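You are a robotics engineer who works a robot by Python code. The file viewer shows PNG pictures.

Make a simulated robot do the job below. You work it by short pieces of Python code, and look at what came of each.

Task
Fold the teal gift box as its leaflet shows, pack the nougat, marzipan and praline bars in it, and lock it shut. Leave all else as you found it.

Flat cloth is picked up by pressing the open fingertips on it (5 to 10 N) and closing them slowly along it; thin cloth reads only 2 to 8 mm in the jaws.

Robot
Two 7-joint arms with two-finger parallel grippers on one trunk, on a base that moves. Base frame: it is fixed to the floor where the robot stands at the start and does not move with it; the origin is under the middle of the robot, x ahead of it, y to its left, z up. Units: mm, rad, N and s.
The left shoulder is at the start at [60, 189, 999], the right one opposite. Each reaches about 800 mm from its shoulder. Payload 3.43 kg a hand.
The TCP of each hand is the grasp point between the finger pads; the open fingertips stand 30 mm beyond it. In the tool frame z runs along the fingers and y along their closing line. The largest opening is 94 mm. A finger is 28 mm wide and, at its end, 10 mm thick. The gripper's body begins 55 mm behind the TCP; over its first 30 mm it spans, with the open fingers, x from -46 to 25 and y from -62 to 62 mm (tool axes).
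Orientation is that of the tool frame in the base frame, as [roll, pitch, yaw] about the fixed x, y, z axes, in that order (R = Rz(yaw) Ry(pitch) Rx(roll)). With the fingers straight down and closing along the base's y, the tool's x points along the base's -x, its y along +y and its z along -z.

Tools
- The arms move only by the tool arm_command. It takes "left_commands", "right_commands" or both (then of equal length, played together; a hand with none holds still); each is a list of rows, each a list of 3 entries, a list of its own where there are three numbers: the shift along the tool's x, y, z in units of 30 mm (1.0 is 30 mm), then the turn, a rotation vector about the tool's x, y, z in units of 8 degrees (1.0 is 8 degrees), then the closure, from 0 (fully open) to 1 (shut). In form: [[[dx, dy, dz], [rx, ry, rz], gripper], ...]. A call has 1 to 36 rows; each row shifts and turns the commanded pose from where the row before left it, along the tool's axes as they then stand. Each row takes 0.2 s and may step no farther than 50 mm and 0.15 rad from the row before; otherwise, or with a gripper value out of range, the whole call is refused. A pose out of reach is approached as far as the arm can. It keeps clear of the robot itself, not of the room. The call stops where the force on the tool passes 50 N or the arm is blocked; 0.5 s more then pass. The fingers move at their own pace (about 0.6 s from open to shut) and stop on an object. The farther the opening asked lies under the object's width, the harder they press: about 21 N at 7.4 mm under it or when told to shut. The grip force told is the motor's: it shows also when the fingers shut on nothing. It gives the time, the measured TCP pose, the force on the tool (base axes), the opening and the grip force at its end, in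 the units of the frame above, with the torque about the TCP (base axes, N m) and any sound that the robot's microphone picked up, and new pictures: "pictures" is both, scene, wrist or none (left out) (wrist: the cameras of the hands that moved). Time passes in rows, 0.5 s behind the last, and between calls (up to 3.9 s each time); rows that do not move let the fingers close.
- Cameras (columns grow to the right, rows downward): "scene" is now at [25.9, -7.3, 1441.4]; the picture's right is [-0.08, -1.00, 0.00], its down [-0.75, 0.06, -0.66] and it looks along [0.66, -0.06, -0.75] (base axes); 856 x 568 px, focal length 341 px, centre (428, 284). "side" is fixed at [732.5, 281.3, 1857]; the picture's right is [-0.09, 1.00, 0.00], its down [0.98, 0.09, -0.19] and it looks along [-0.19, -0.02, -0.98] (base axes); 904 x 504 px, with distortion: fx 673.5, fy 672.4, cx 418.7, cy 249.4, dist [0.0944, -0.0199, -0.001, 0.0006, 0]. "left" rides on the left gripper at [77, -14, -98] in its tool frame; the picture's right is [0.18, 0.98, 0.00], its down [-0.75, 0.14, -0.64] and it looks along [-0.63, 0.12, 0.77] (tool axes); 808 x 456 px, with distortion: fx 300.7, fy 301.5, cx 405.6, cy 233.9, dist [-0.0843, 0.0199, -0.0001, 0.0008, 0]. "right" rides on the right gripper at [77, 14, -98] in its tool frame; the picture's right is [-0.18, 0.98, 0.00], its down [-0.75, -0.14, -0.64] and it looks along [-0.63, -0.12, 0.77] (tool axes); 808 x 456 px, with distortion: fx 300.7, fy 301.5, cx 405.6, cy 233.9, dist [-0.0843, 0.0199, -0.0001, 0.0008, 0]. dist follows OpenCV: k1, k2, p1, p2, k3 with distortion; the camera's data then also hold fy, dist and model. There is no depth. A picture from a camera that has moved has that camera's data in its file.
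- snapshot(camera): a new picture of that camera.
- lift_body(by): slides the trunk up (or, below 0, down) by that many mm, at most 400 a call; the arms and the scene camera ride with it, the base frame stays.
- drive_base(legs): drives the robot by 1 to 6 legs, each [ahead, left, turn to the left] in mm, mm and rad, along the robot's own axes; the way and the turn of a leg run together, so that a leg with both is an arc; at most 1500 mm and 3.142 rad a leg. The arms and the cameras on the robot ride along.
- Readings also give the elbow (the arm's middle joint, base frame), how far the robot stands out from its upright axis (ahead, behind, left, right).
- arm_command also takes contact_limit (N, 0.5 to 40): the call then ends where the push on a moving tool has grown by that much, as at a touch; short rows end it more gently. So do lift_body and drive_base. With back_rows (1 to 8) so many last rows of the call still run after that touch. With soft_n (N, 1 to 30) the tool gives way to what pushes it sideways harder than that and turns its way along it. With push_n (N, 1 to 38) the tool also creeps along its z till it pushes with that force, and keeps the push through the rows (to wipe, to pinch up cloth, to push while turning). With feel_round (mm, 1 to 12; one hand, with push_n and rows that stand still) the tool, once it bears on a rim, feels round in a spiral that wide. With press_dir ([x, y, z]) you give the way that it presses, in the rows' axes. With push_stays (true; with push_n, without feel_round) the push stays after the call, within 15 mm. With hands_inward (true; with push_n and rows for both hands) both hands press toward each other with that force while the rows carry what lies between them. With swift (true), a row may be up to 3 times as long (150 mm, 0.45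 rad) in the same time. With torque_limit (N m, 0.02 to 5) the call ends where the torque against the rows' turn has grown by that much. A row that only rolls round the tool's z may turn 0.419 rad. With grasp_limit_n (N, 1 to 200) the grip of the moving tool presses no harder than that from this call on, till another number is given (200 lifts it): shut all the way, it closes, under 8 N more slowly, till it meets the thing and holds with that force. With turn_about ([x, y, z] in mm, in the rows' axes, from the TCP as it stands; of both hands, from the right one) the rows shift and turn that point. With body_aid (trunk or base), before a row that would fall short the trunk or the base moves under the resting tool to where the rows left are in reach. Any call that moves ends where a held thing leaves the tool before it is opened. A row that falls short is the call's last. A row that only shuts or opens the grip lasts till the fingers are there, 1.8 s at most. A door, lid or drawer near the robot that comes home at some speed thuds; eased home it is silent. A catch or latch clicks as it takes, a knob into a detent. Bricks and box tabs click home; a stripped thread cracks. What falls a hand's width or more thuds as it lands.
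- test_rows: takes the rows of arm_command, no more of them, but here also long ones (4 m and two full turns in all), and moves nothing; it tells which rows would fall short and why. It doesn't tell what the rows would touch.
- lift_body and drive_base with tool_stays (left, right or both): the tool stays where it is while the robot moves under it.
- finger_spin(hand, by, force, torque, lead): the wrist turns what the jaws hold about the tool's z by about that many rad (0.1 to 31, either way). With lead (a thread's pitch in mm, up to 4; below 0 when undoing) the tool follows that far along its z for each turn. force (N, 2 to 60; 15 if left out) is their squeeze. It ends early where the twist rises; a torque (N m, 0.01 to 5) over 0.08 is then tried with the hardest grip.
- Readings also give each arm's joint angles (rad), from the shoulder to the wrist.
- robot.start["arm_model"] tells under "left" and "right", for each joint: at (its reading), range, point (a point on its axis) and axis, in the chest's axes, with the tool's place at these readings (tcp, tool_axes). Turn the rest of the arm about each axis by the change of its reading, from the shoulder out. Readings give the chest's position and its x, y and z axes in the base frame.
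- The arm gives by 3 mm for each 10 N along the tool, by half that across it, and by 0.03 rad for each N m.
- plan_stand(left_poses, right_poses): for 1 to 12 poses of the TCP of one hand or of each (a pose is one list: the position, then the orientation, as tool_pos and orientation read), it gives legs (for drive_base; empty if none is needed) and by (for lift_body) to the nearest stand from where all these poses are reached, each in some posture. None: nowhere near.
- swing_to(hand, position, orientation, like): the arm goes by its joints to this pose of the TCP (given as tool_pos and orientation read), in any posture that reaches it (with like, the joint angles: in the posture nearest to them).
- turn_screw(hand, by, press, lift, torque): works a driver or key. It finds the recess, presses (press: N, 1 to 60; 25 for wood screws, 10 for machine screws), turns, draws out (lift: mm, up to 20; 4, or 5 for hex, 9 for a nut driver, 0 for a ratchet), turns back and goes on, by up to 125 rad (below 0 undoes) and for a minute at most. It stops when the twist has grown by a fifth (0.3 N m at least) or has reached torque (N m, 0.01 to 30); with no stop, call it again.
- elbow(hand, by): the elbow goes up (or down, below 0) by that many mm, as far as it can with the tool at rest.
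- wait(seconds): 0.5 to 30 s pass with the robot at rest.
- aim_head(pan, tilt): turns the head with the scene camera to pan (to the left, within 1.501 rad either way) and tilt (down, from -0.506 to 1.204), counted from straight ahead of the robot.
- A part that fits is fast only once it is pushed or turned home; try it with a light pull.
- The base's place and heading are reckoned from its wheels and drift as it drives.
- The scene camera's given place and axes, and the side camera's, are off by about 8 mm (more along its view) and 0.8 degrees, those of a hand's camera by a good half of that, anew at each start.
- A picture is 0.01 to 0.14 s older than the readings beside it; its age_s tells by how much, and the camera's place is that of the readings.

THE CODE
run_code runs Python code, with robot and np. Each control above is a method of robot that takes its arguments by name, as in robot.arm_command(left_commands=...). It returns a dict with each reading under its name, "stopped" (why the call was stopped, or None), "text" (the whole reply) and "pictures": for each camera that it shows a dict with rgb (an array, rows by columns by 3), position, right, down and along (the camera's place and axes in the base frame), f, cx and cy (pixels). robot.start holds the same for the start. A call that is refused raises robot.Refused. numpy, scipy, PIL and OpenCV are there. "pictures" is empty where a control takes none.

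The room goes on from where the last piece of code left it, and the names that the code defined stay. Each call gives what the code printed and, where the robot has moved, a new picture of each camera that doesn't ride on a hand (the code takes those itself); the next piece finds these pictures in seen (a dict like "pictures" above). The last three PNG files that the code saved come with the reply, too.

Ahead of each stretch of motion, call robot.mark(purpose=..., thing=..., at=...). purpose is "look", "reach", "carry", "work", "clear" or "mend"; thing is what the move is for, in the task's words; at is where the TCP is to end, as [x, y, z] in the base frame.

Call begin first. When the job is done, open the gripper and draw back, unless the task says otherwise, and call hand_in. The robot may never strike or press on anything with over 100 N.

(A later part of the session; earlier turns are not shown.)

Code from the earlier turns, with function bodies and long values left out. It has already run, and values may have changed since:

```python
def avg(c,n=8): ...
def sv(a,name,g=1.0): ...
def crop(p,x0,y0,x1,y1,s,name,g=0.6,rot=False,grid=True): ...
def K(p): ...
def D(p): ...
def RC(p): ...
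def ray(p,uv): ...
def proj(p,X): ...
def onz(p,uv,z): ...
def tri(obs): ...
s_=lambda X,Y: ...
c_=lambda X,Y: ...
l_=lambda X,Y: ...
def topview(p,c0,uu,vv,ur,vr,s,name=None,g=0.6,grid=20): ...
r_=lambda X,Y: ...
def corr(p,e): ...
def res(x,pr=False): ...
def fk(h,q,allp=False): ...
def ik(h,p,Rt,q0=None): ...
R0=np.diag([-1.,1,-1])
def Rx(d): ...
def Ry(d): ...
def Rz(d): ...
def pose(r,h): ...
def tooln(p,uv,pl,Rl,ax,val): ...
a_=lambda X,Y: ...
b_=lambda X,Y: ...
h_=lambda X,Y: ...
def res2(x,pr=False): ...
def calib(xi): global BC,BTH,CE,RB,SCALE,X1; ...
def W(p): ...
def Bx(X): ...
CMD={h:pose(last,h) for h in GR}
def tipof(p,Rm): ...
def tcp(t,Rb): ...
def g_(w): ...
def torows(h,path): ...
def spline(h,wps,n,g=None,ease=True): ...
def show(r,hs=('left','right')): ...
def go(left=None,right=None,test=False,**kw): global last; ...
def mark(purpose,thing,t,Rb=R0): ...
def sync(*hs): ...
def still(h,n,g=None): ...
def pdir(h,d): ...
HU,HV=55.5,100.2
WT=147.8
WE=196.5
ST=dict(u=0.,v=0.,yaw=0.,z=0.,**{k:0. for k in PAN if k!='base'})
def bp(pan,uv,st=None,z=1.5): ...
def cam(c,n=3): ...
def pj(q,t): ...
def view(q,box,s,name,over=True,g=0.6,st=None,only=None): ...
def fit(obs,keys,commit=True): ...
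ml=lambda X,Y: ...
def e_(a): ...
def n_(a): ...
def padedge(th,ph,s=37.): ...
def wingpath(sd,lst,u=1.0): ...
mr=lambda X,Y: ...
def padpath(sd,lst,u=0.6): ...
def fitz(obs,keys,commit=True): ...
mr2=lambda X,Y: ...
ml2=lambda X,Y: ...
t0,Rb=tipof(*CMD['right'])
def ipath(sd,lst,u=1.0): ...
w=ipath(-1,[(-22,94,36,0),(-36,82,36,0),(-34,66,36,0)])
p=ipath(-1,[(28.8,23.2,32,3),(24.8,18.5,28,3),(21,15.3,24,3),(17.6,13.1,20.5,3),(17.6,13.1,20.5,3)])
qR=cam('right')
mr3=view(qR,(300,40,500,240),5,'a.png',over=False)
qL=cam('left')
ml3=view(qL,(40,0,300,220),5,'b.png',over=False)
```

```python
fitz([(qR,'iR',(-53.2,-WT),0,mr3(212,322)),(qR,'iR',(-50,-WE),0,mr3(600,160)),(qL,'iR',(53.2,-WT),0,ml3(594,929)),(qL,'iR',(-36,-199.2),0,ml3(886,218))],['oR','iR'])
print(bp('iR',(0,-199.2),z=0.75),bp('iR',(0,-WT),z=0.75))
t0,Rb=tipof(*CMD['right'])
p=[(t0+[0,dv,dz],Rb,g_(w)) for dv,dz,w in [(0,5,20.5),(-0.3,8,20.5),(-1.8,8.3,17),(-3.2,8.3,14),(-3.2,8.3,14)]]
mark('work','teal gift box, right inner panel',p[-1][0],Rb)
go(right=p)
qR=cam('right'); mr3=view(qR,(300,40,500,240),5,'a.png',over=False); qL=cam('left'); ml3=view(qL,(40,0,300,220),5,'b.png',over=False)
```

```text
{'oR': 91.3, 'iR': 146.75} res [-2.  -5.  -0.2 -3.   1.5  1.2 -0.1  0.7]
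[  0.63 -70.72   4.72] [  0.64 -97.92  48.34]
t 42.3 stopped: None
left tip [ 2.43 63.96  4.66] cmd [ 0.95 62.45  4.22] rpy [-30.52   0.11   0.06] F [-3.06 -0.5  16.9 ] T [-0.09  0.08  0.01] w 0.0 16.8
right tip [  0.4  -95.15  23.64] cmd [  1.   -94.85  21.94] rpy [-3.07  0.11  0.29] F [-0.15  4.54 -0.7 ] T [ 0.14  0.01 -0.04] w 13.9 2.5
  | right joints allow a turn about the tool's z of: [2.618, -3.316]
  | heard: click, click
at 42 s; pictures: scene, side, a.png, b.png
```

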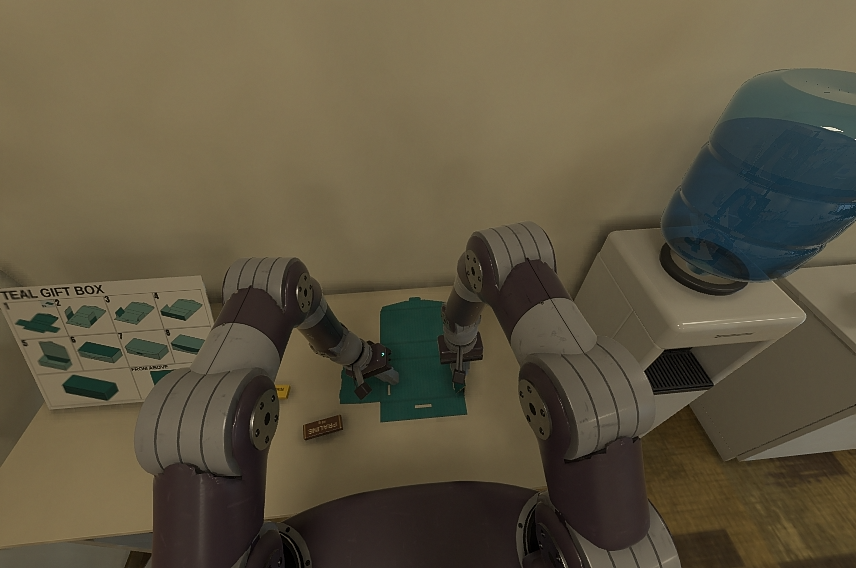

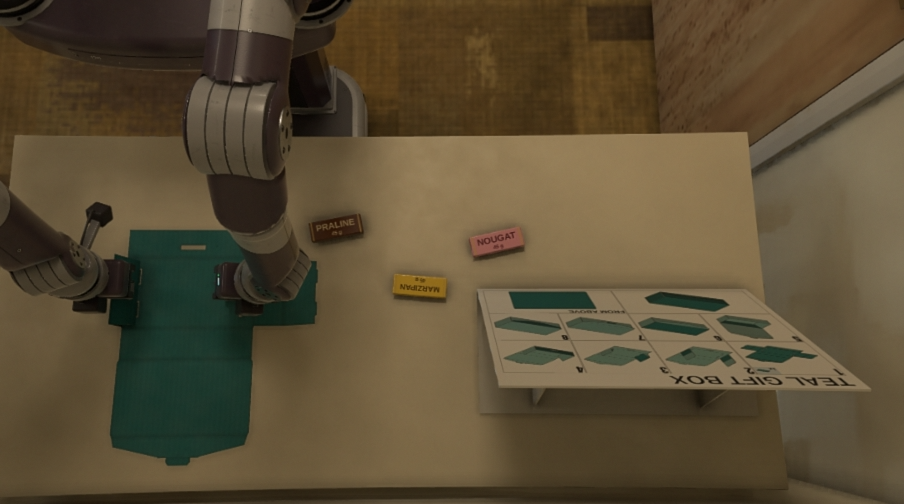

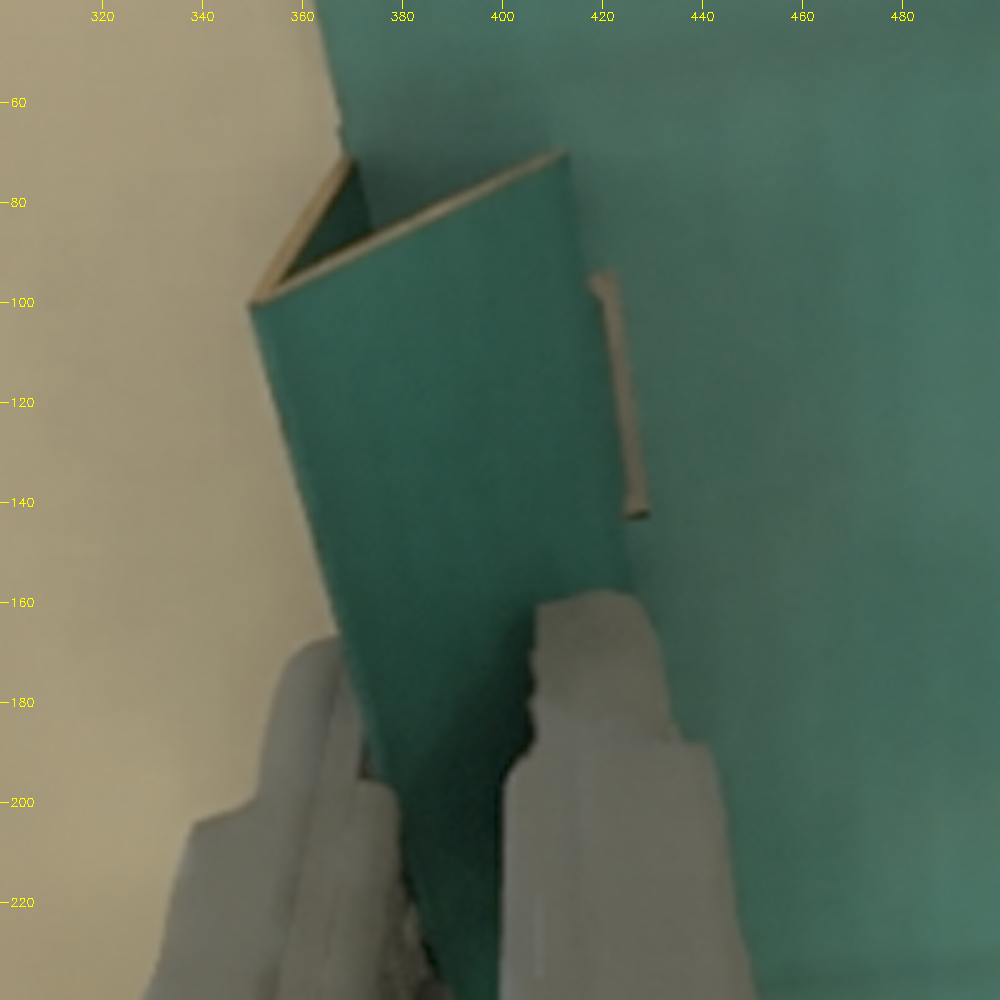

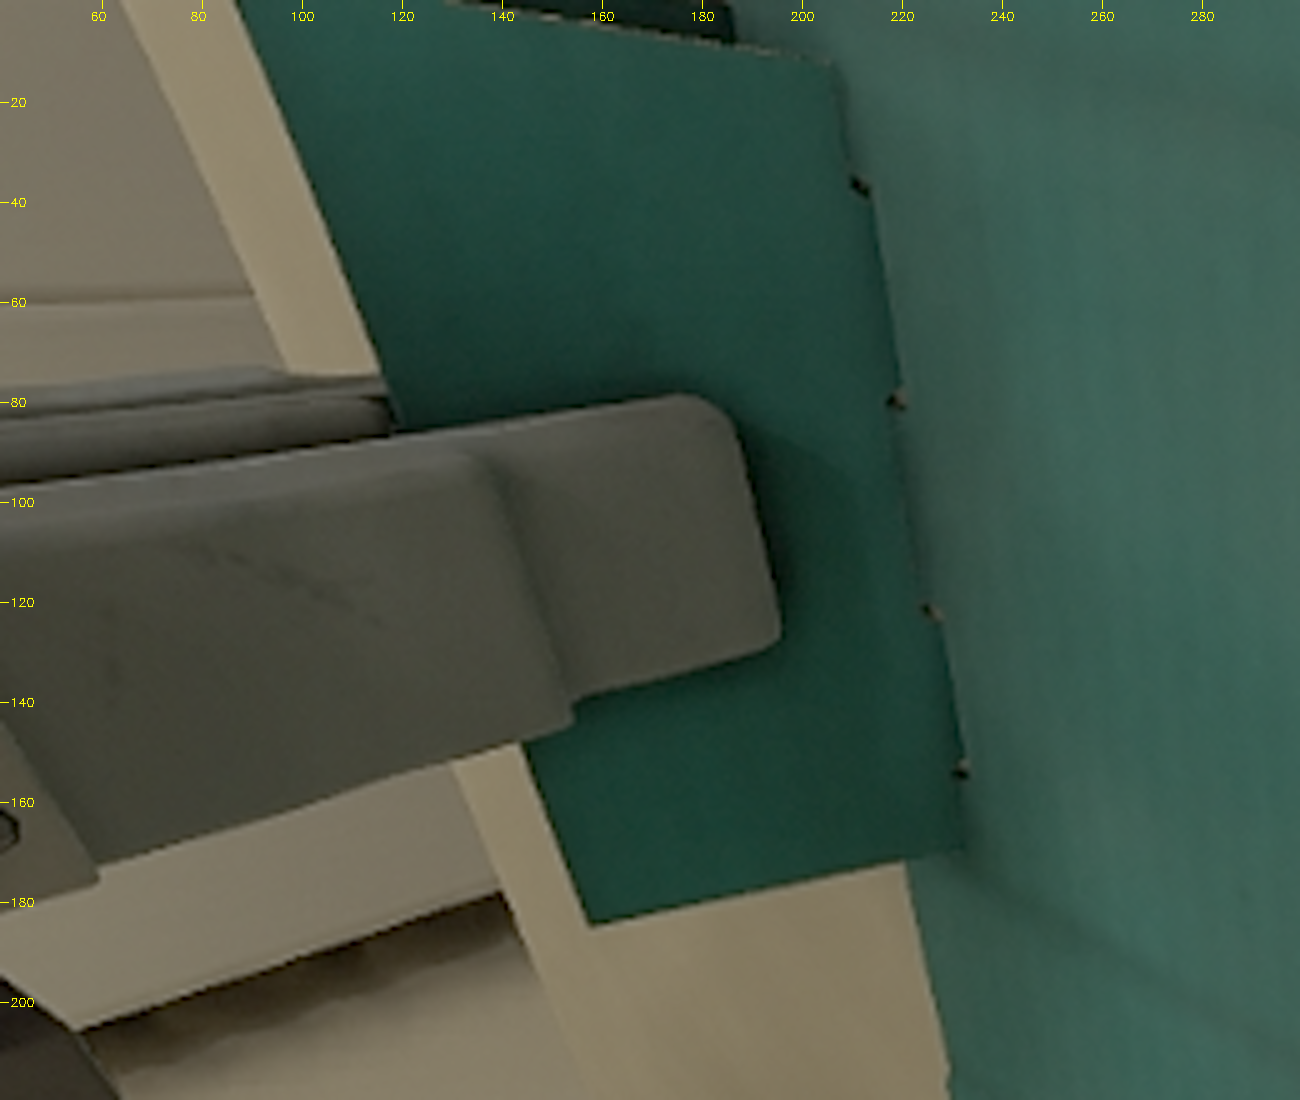

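```python
ST.update(oR=91,iR=156.5); sync()
RhR=Rx(18)@R0; RwL=Rx(-1.6)@R0
pr_=still('right',1,g_(30))+spline('right',[([0.5,-93,56],R0),([0.5,-62,56],Rx(8)@R0),([0.5,-52,9],RhR)],9,g=lambda s:g_(30) if s<0.3 else 1.0)
pl_=still('left',1)+spline('left',[([1,75,28],Rx(-26)@R0),([0.6,150,22],RwL),([0.6,155,12],RwL)],9,g=lambda s:1.0 if s<0.25 else 0.0)
mark('reach','teal gift box, left side wall',[0.6,155,12],RwL)
go(pl_,pr_)
qR=cam('right'); mr3=view(qR,(0,0,808,330),2,'a.png'); qL=cam('left'); ml3=view(qL,(0,0,808,330),2,'b.png')
```

```text
t 46.0 stopped: None
left tip [ -0.68 153.93   5.71] cmd [  0.6 155.   12. ] rpy [-1.41  0.11 -0.12] F [-0.32 -0.17  0.  ] T [ 0.02 -0.   -0.01] w 93.8 0.1
right tip [  0.53 -52.58   7.62] cmd [  0.5 -52.    9. ] rpy [17.68 -0.06 -0.12] F [ 0.64  0.34 -0.1 ] T [-0.01  0.02  0.  ] w 0.1 16.9
  | left joints allow a turn about the tool's z of: [2.967, -2.967]
  | right joints allow a turn about the tool's z of: [4.014, -2.618]
at 46 s; pictures: scene, side, a.png, b.png
```

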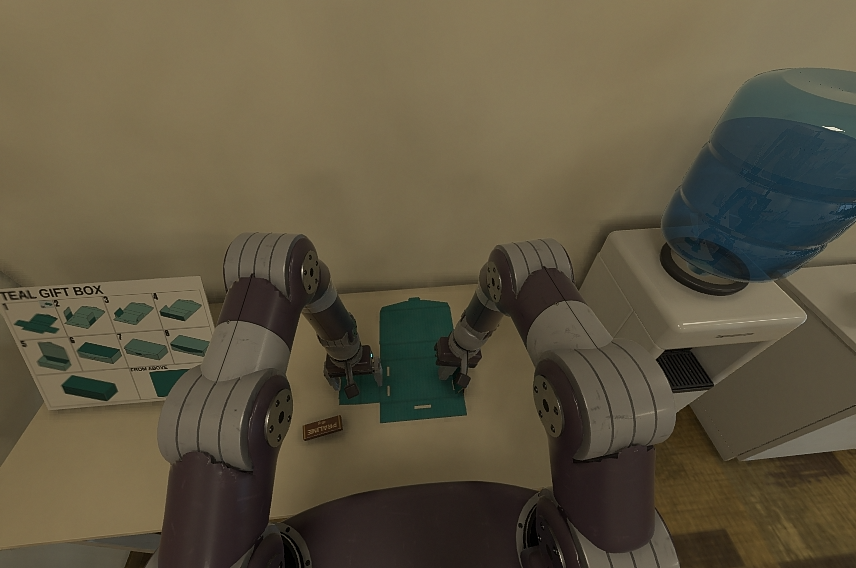

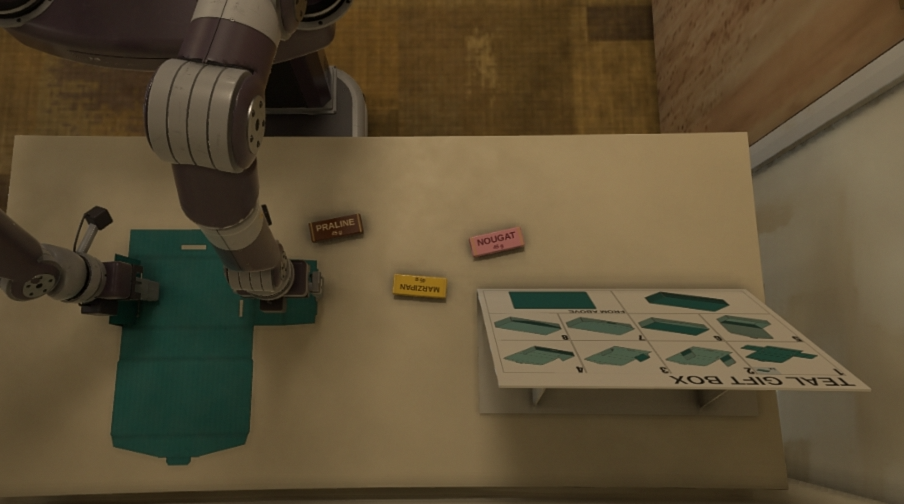

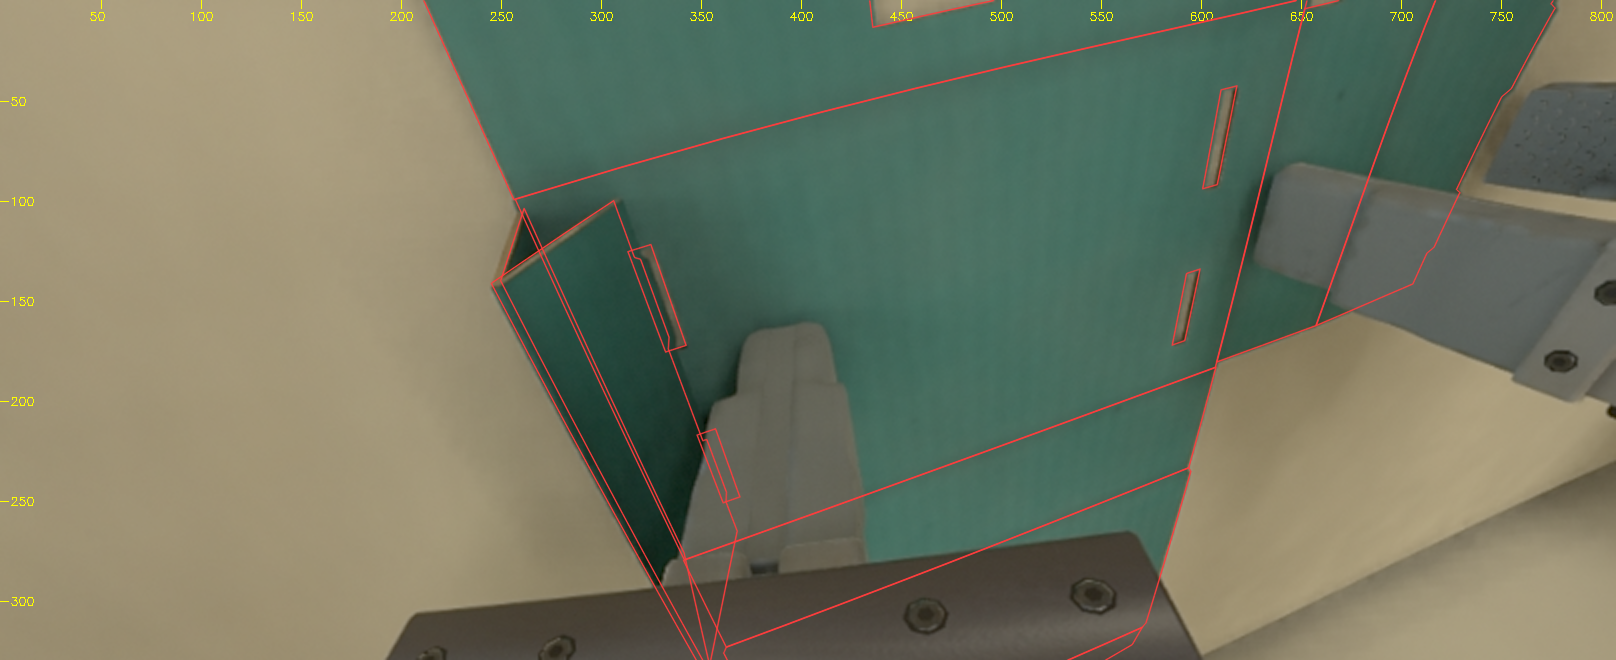

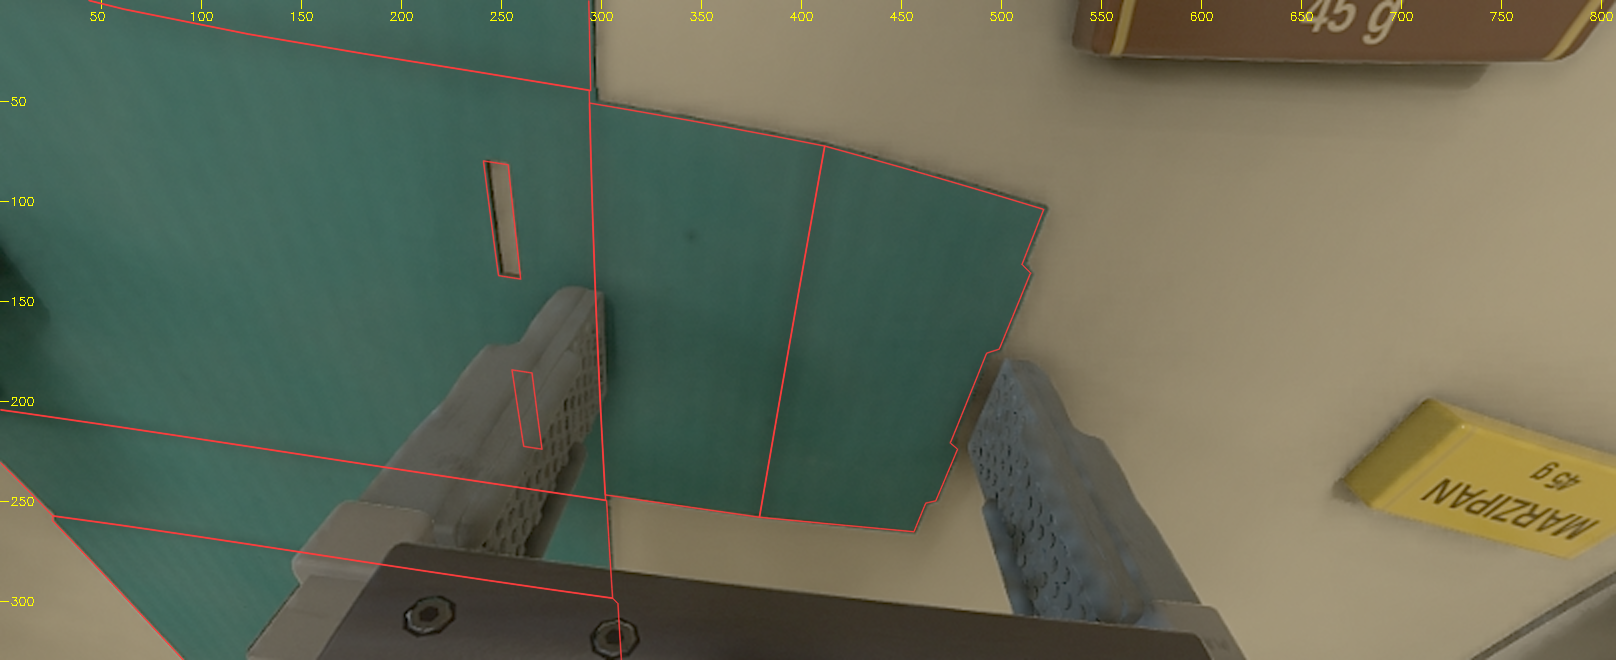

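```python
sync(); ST.update(u=0.3,v=1.5)
mark('work','teal gift box, left side wall',[0.3,149.5,1.3],RwL)
go(right=still('right',1),push_n=22,press_dir=pdir('right',[0,0,-1]),push_stays=True)
sync('left'); t,_=tipof(*CMD['left'])
p=[(np.array([0.3,v,2.5]),RwL,0.) for v in (154.2,154,152.5,151,149.6,148.3)]
go(left=p,push_n=2.5,press_dir=pdir('left',[0,0,-1]),push_stays=True)
qL=cam('left'); view(qL,(420,130,580,270),6,'a.png',over=False)
```

```text
t 46.6 stopped: None
left tip [ -0.98 153.96   5.91] cmd [ -0.68 153.93   5.71] rpy [-1.41  0.11 -0.12] F [ 0.06 -0.41  1.  ] T [ 0.03 -0.01  0.02] w 93.8 0.0
right tip [  1.11 -51.61   2.93] cmd [  1.11 -51.61   2.93] rpy [17.74  0.   -0.17] F [-0.67  0.37  3.2 ] T [-0.03  0.    0.03] w 0.1 16.5
  | right joints allow a turn about the tool's z of: [4.014, -2.618]
t 48.1 stopped: None
left tip [ -2.46 148.99   2.8 ] cmd [ -2.46 148.99   2.8 ] rpy [-1.01  0.06 -0.  ] F [-0.22  2.84  2.4 ] T [ 0.21  0.06 -0.04] w 93.8 0.0
right tip [  2.12 -52.1    2.43] cmd [  1.11 -51.61   2.93] rpy [17.74 -0.11 -0.17] F [-3.15  0.71 21.9 ] T [0.07 0.09 0.02] w 0.1 16.3
  | left joints allow a turn about the tool's z of: [2.967, -2.967]
at 48 s; pictures: scene, side, a.png
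```

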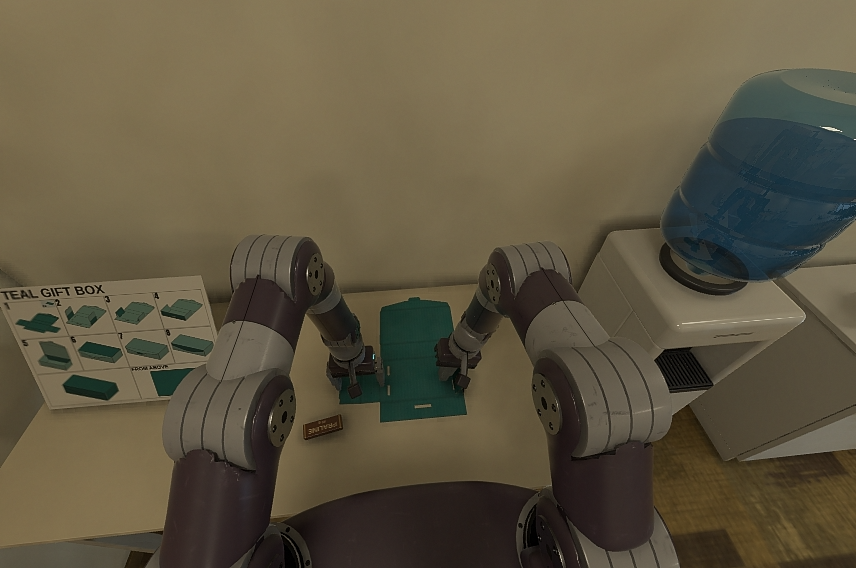

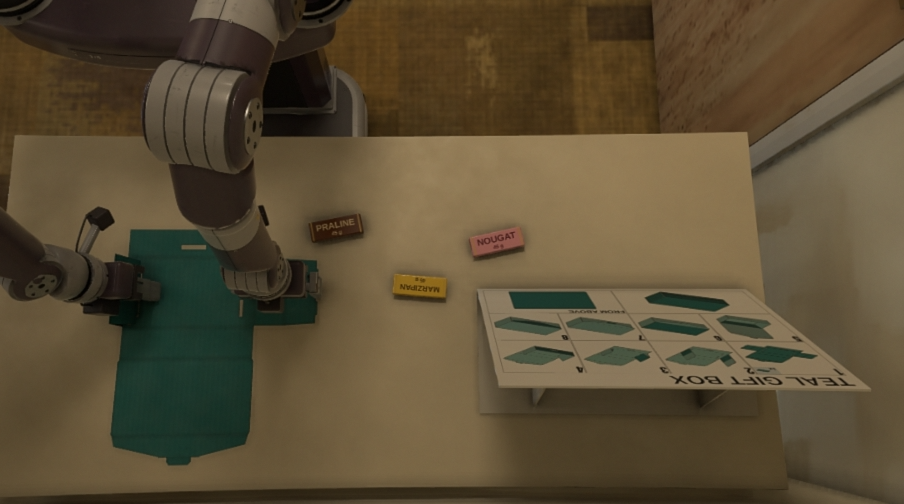

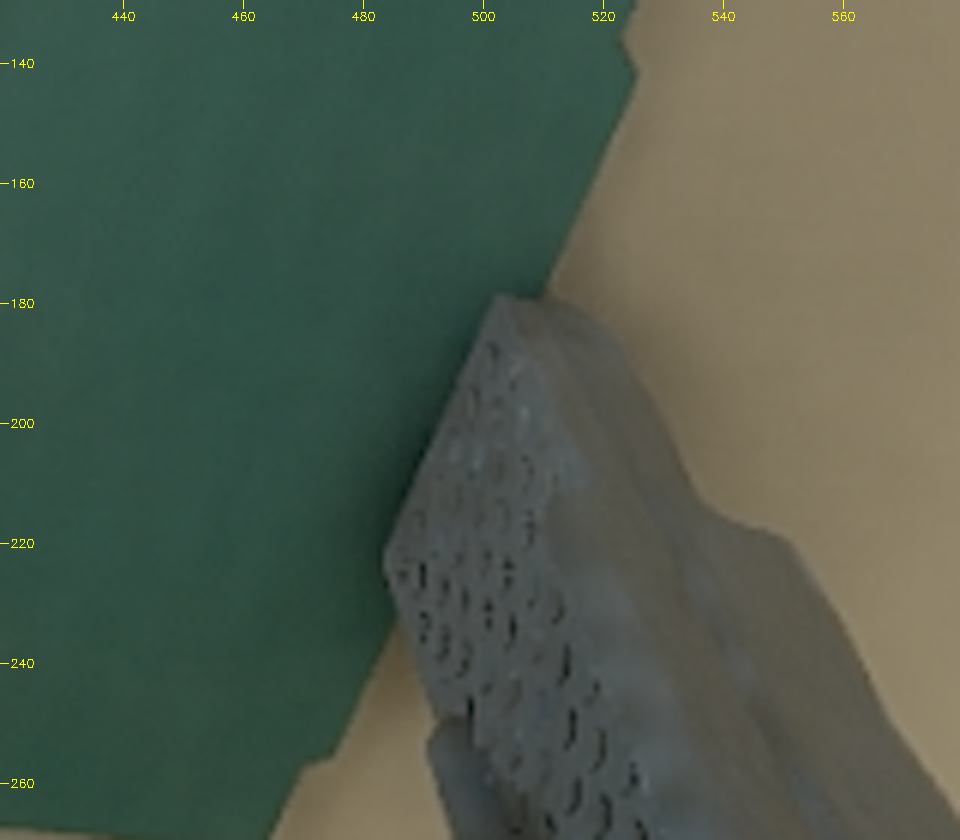

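```python
sync('left'); t,Rb=tipof(*CMD['left']); Rb=Rx(-0.3)@Rb
mark('mend','teal gift box, left side wall',[0.3,150,1.3],RwL)
p=[(t+[du,dv,dz],Rb,0.) for du,dv,dz in [(1,3.5,0),(1.5,7,-0.5),(1.5,7,-1.6),(1.5,7,-1.6),(1.5,5,-1.6),(1.5,2.5,-1.6),(1.5,0.3,-1.6)]]
go(left=p,push_n=2.5,press_dir=pdir('left',[0,0,-1]),push_stays=True)
qL=cam('left'); view(qL,(420,130,580,270),6,'a.png',over=False)
```

```text
t 49.9 stopped: None
left tip [  0.23 151.44   1.01] cmd [  0.23 151.44   1.01] rpy [-1.41 -0.17 -0.23] F [0.26 8.72 1.5 ] T [ 0.37 -0.04 -0.03] w 93.8 0.2
right tip [  2.05 -52.1    2.43] cmd [  1.11 -51.61   2.93] rpy [17.74  0.   -0.06] F [-3.97 -2.52 21.  ] T [-0.08  0.11  0.01] w 0.1 16.6
  | left joints allow a turn about the tool's z of: [2.967, -2.967]
at 50 s; pictures: scene, side, a.png
```

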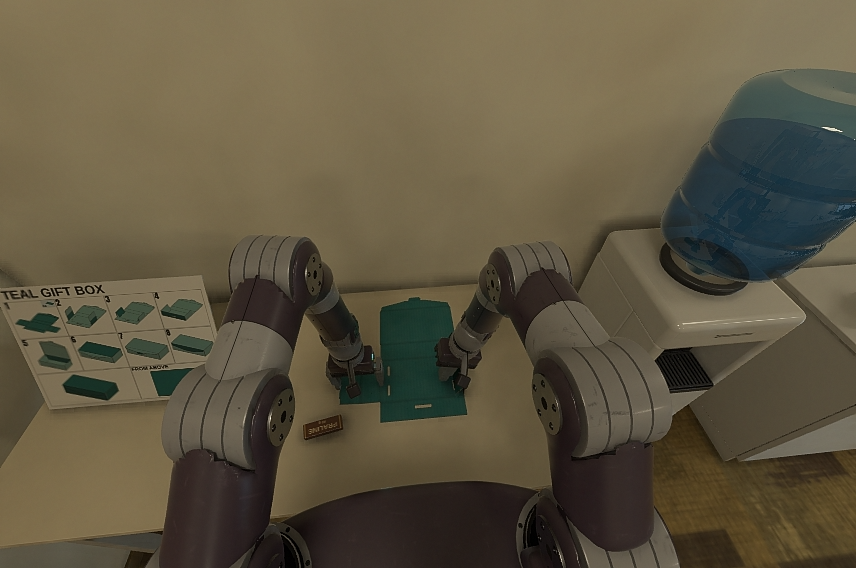

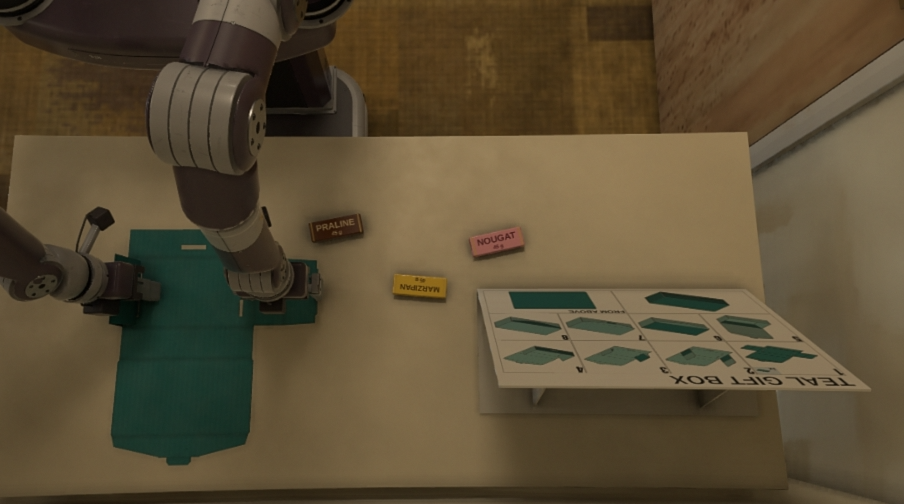

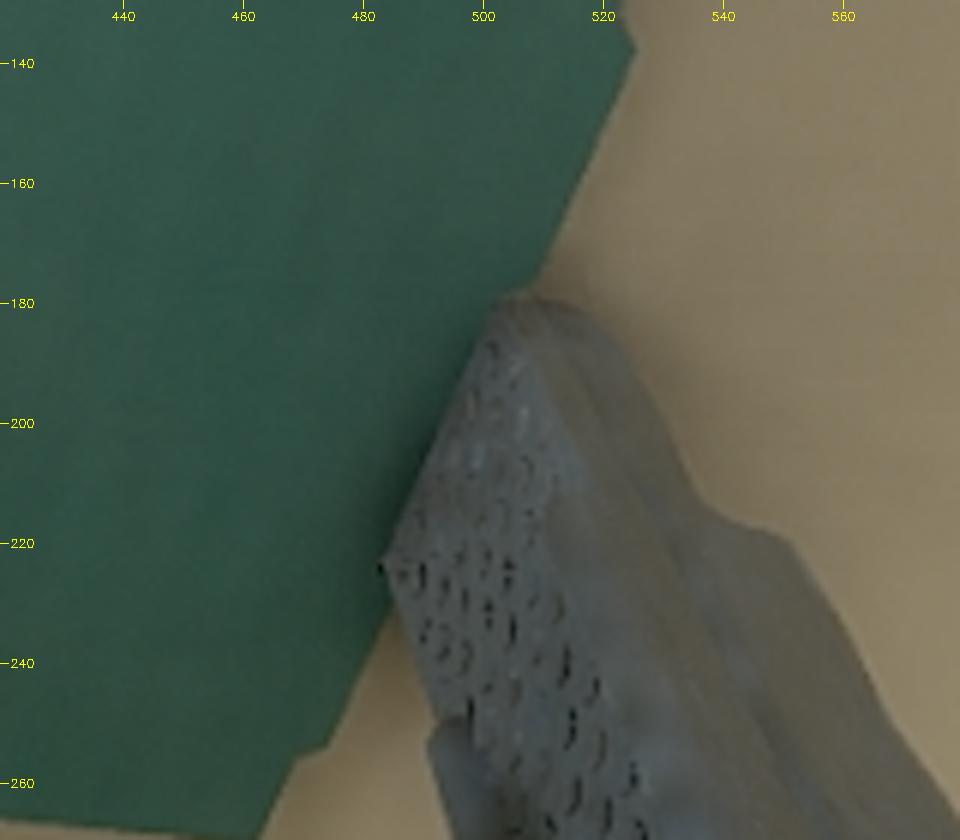

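```python
tL0,Rb=tipof(*CMD['left'])
arc=[(0.3,1),(0.5,3.5),(0.9,6.5)]+[(0.45+48.7*(1-np.cos(a)),47.5*np.sin(a)) for a in np.radians([13,20,28,36,44])]+[(0.3+48.7*(1-np.cos(np.radians(a))),z) for a,z in [(52,37.3),(59,40),(66,40.5),(70,39.5)]]
p=[(tL0+[0,-dv,dz],Rb,0.) for dv,dz in arc]
mark('work','teal gift box, left side wall',p[-1][0],Rb)
go(left=p)
ST.update(iL=72)
qL=cam('left'); view(qL,(250,0,650,300),3,'a.png',only=['oL','iL']); qR=cam('right'); view(qR,(500,0,808,240),3,'b.png',only=['oL','iL'])
```

```text
t 52.8 stopped: None
left tip [  0.26 117.06  40.02] cmd [  0.23 119.1   40.51] rpy [-1.81 -0.17 -0.12] F [-0.11 -0.09  0.  ] T [ 0.02 -0.    0.04] w 93.8 0.1
right tip [  2.09 -52.28   2.44] cmd [  1.11 -51.61   2.93] rpy [17.8   0.06 -0.  ] F [-3.66  0.56 21.7 ] T [-0.01  0.12  0.04] w 0.1 16.7
  | left joints allow a turn about the tool's z of: [3.142, -2.793]
at 53 s; pictures: scene, side, a.png, b.png
```

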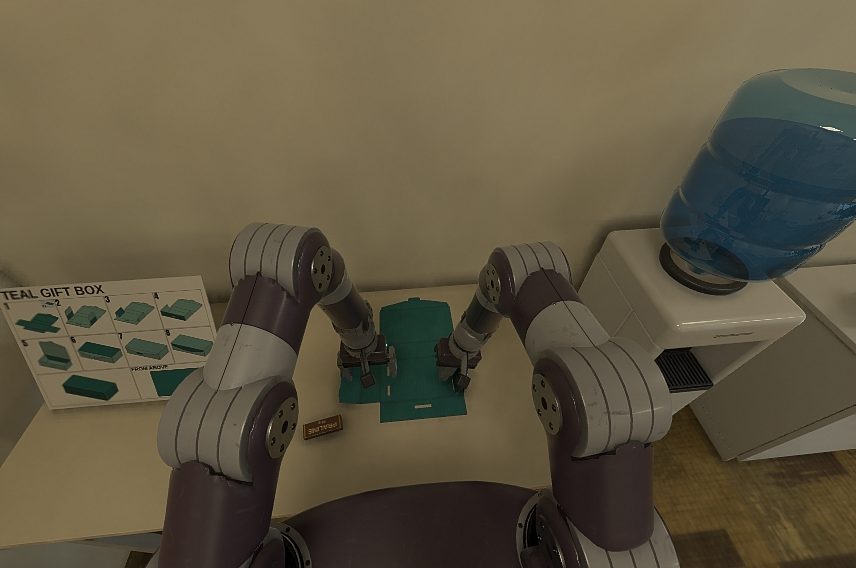

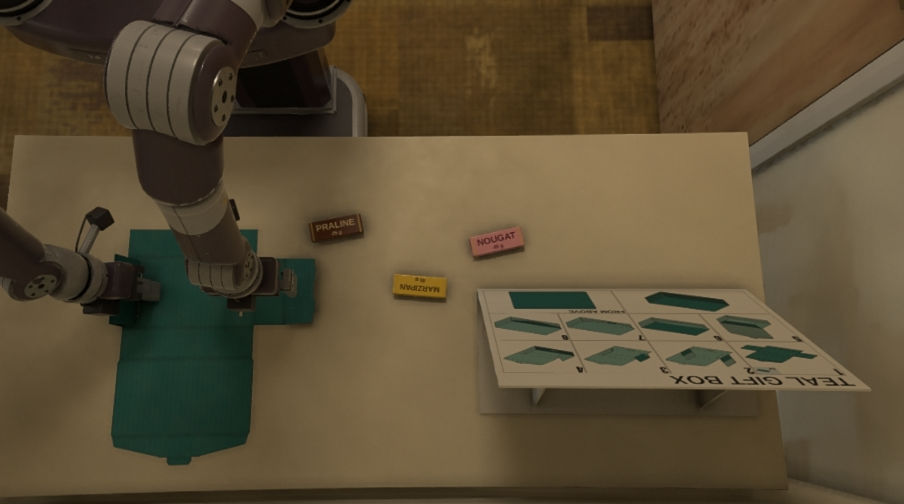

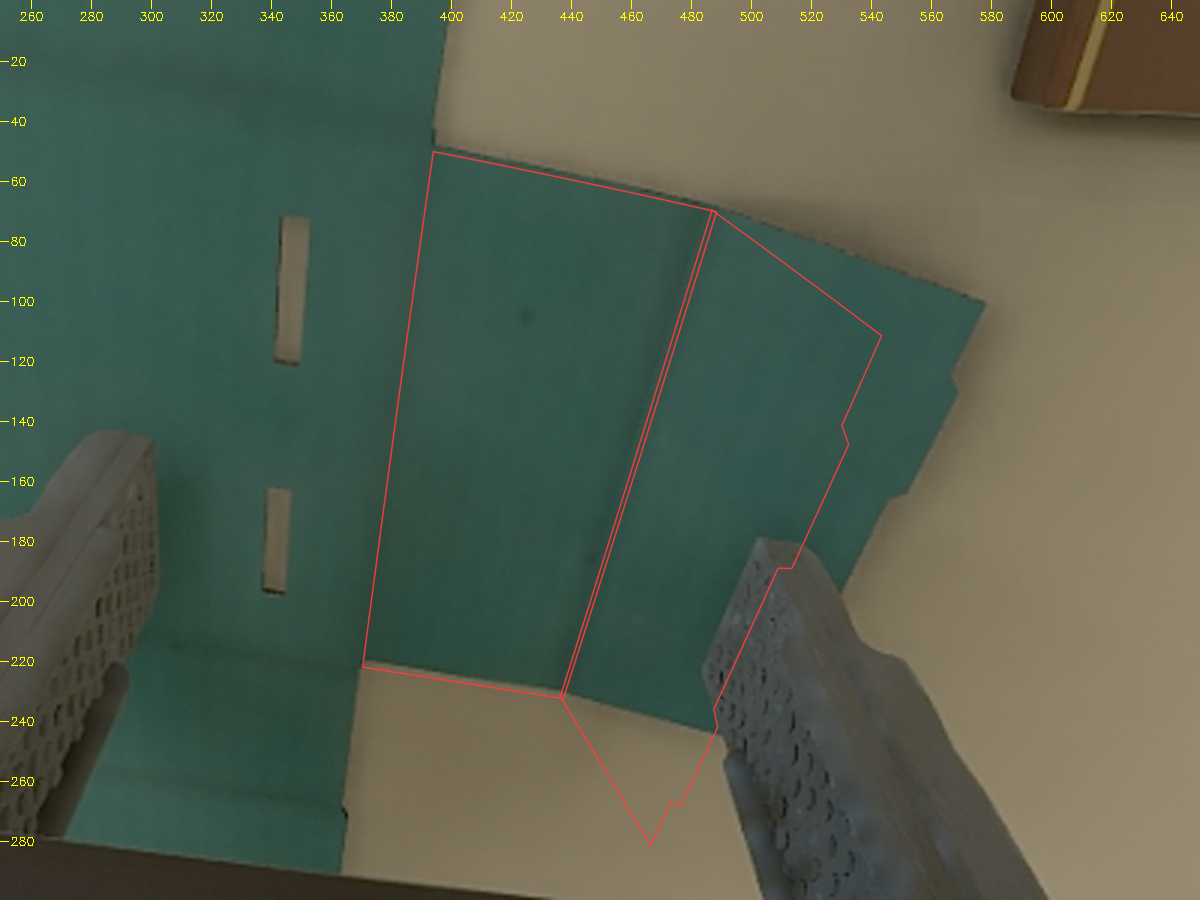

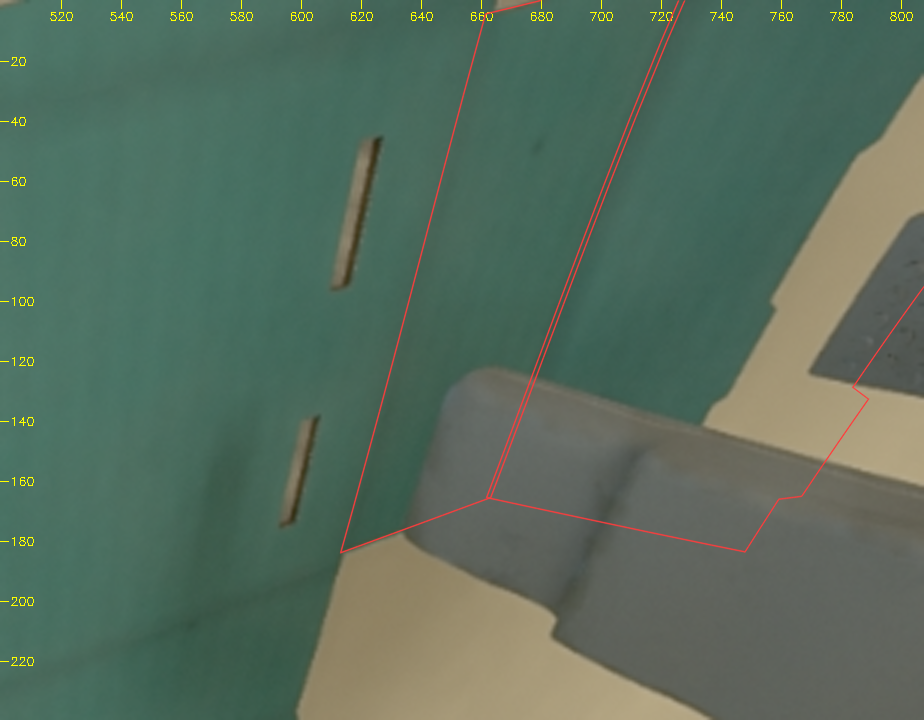

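```python
mA=lambda X,Y:((X+.5)/3-.5+250,(Y+.5)/3-.5); mB=lambda X,Y:((X+.5)/3-.5+500,(Y+.5)/3-.5)
ST.update(iL=17)
fitz([(qL,'iL',(-50,WE),1.5,mA(987,303)),(qL,'iL',(-53.2,WT),1.5,mA(717,207)),(qL,'base',(-53.2,HV),1.5,mA(434,147)),(qL,'base',(53.2,HV),1.5,mA(363,660)),(qR,'iL',(14.3,WE),1.5,mB(771,302)),(qR,'iL',(-14.3,WE),1.5,mB(857,157))],['u','v','iL'])
print(bp('iL',(0,WE),z=0))
def opath(sd,lst,u=0.):
    return [(np.array([u,ST['v']+sd*(HV-pw-w/2*np.cos(np.radians(tl))),pz+w/2*np.sin(np.radians(tl))]),Rx(-sd*tl)@R0,g_(w)) for pw,pz,w,tl in lst]
def edgepad(ph,z,tl=6,pre=0.):
    E=np.array([-47.6,1])+48.7*e_(ph)+0.9*n_(ph); return (E[0]-0.8+(E[1]-z)*np.tan(np.radians(tl))+pre,z,44,tl)
sync('left')
w=opath(1,[(-96,34,44,4),(-104,18,44,6),(-101,3.5,44,6)])
p=spline('left',[(a[0],a[1]) for a in w],6,g=g_(44))
e0=1+48.7*np.sin(np.radians(ST['iL'])); ov=e0-3.5
lst=[edgepad(ST['iL']+2,3.8)]+[edgepad(a,1+48.7*np.sin(np.radians(a))-ov-d) for a,d in [(29,2),(39,2),(49,2.5),(60,4),(71,7),(82,10)]]
p+=opath(1,lst)
for a in p: print(a[0],end=' ')
mark('mend','teal gift box, left side wall',p[-1][0],Rb)
go(left=p)
ST.update(iL=82)
qL=cam('left'); view(qL,(250,0,650,300),3,'a.png',only=['oL','iL']); qR=cam('right'); view(qR,(500,0,808,240),3,'b.png',only=['oL','iL'])
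```

```text
{'u': -0.38, 'v': 1.06, 'iL': 15.65} res [ 2.7  2.  -1.1 -0.3 -1.1 -0.3 -0.8  1.3 -1.   0.2 -0.1 -1.9]
[ -0.46 195.95  13.16]
[  0.18 131.52  39.88] [  0.09 149.65  39.16] [  0.02 166.26  37.43] [  0.   178.61  32.77] [  0.   183.25  16.6 ] [  0.   180.38   5.8 ] [  0.   173.29   6.1 ] [  0.   169.56  14.27] [  0.   164.94  21.31] [  0.   159.09  26.92] [  0.   151.42  30.84] [  0.   142.66  31.71] [  0.   133.29  30.89] t 56.4 stopped: None
left tip [ -1.36 132.08  30.27] cmd [  0.   133.29  30.89] rpy [-6.05  0.06  0.06] F [-1.05  0.61  0.  ] T [ 0.03 -0.03  0.04] w 44.3 0.4
right tip [  2.15 -52.31   2.43] cmd [  1.11 -51.61   2.93] rpy [17.74 -0.06 -0.  ] F [-3.19  0.22 20.5 ] T [-0.01  0.15  0.02] w 0.1 16.8
  | left joints allow a turn about the tool's z of: [2.793, -3.142]
at 56 s; pictures: scene, side, a.png, b.png
```

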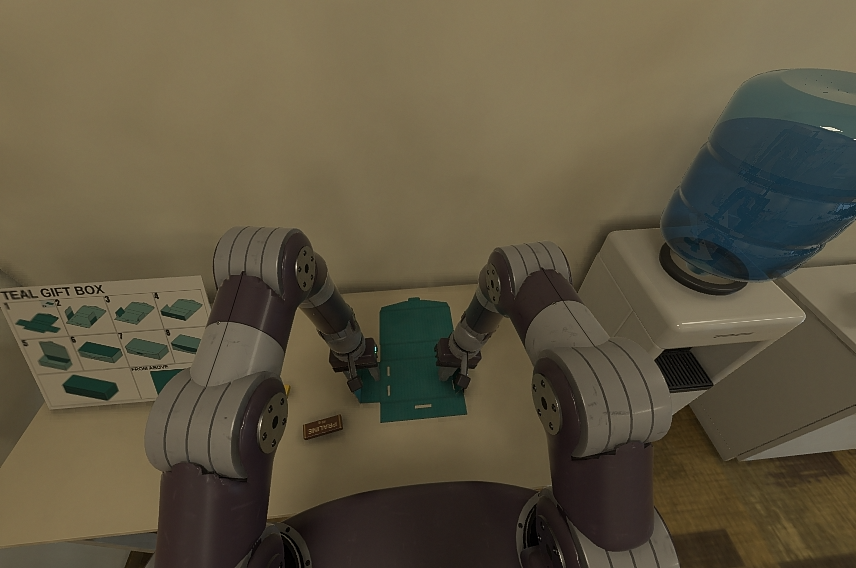

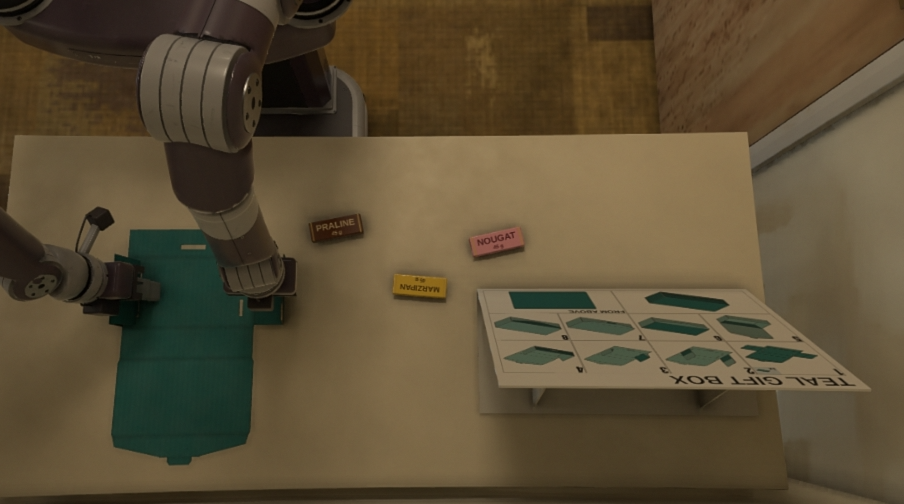

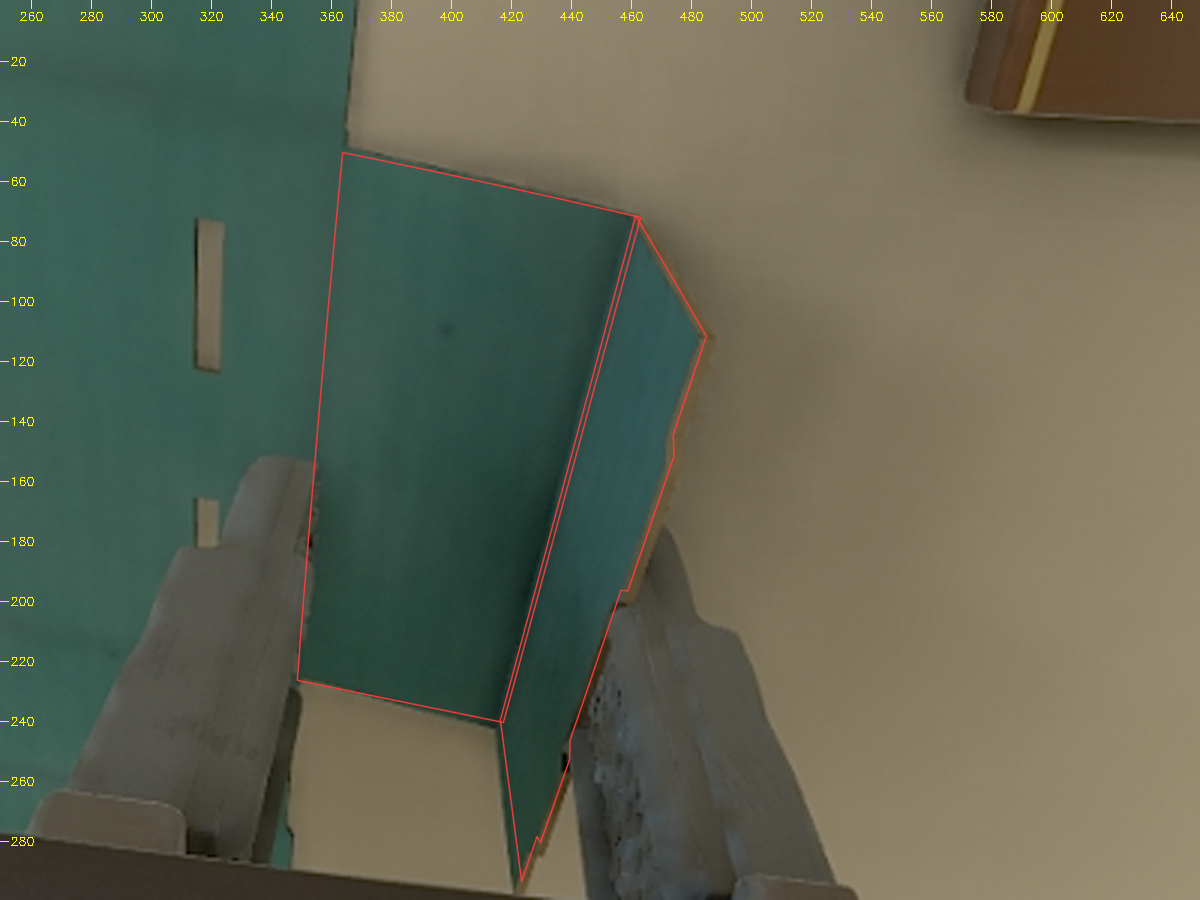

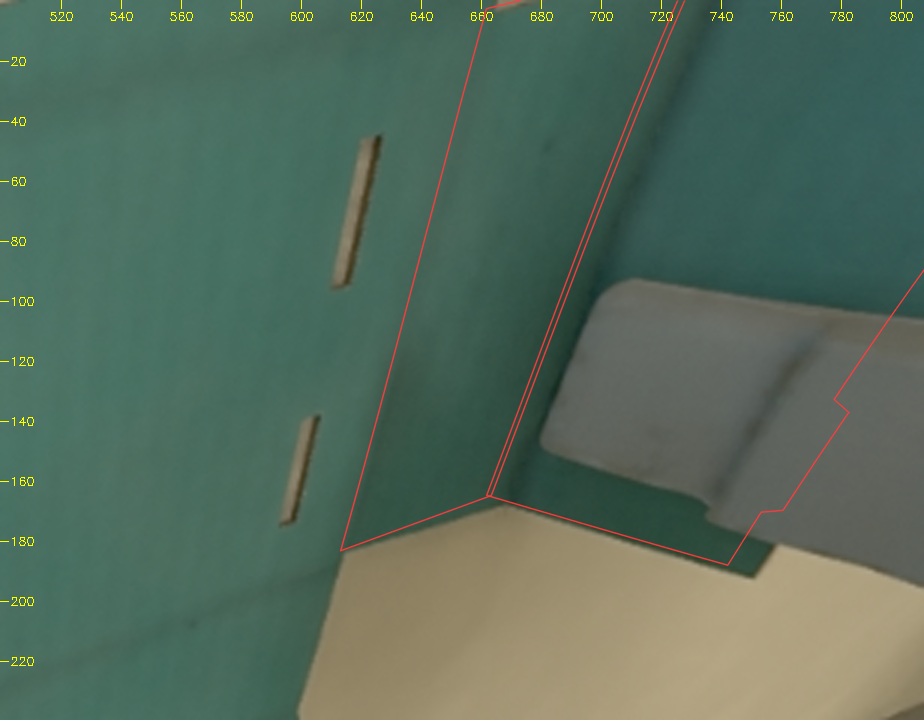

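```python
sync('left')
lst=[tuple(padedge(th,ph,s))+(44,tl) for th,ph,s,tl in [(0,92,24,6),(0,95,16,6),(5,95,14,6),(16,93,14,6),(30,90,14,6),(44,88,14,6),(58,88,15,6),(72,88,16,5),(86,88,17,4),(98,89,20,3)]]
p=opath(1,lst)
mark('work','teal gift box, left side wall',p[-1][0],Rb)
go(left=p)
ST.update(oL=96,iL=90)
qL=cam('left'); view(qL,(250,0,650,300),3,'a.png',only=['oL','iL']); qR=cam('right'); view(qR,(500,0,808,240),3,'b.png',only=['oL','iL'])
```

```text
t 59.0 stopped: None
left tip [ 3.92 52.94 50.13] cmd [-0.   52.28 48.61] rpy [-2.67 -0.17  0.11] F [ 0.5  -0.05  0.9 ] T [ 0.04 -0.   -0.02] w 43.9 0.1
right tip [  2.26 -52.29   2.44] cmd [  1.11 -51.61   2.93] rpy [17.8  -0.06 -0.12] F [-3.44  0.74 21.3 ] T [ 0.04  0.14 -0.05] w 0.1 16.4
  | left joints allow a turn about the tool's z of: [3.142, -2.618]
at 59 s; pictures: scene, side, a.png, b.png
```

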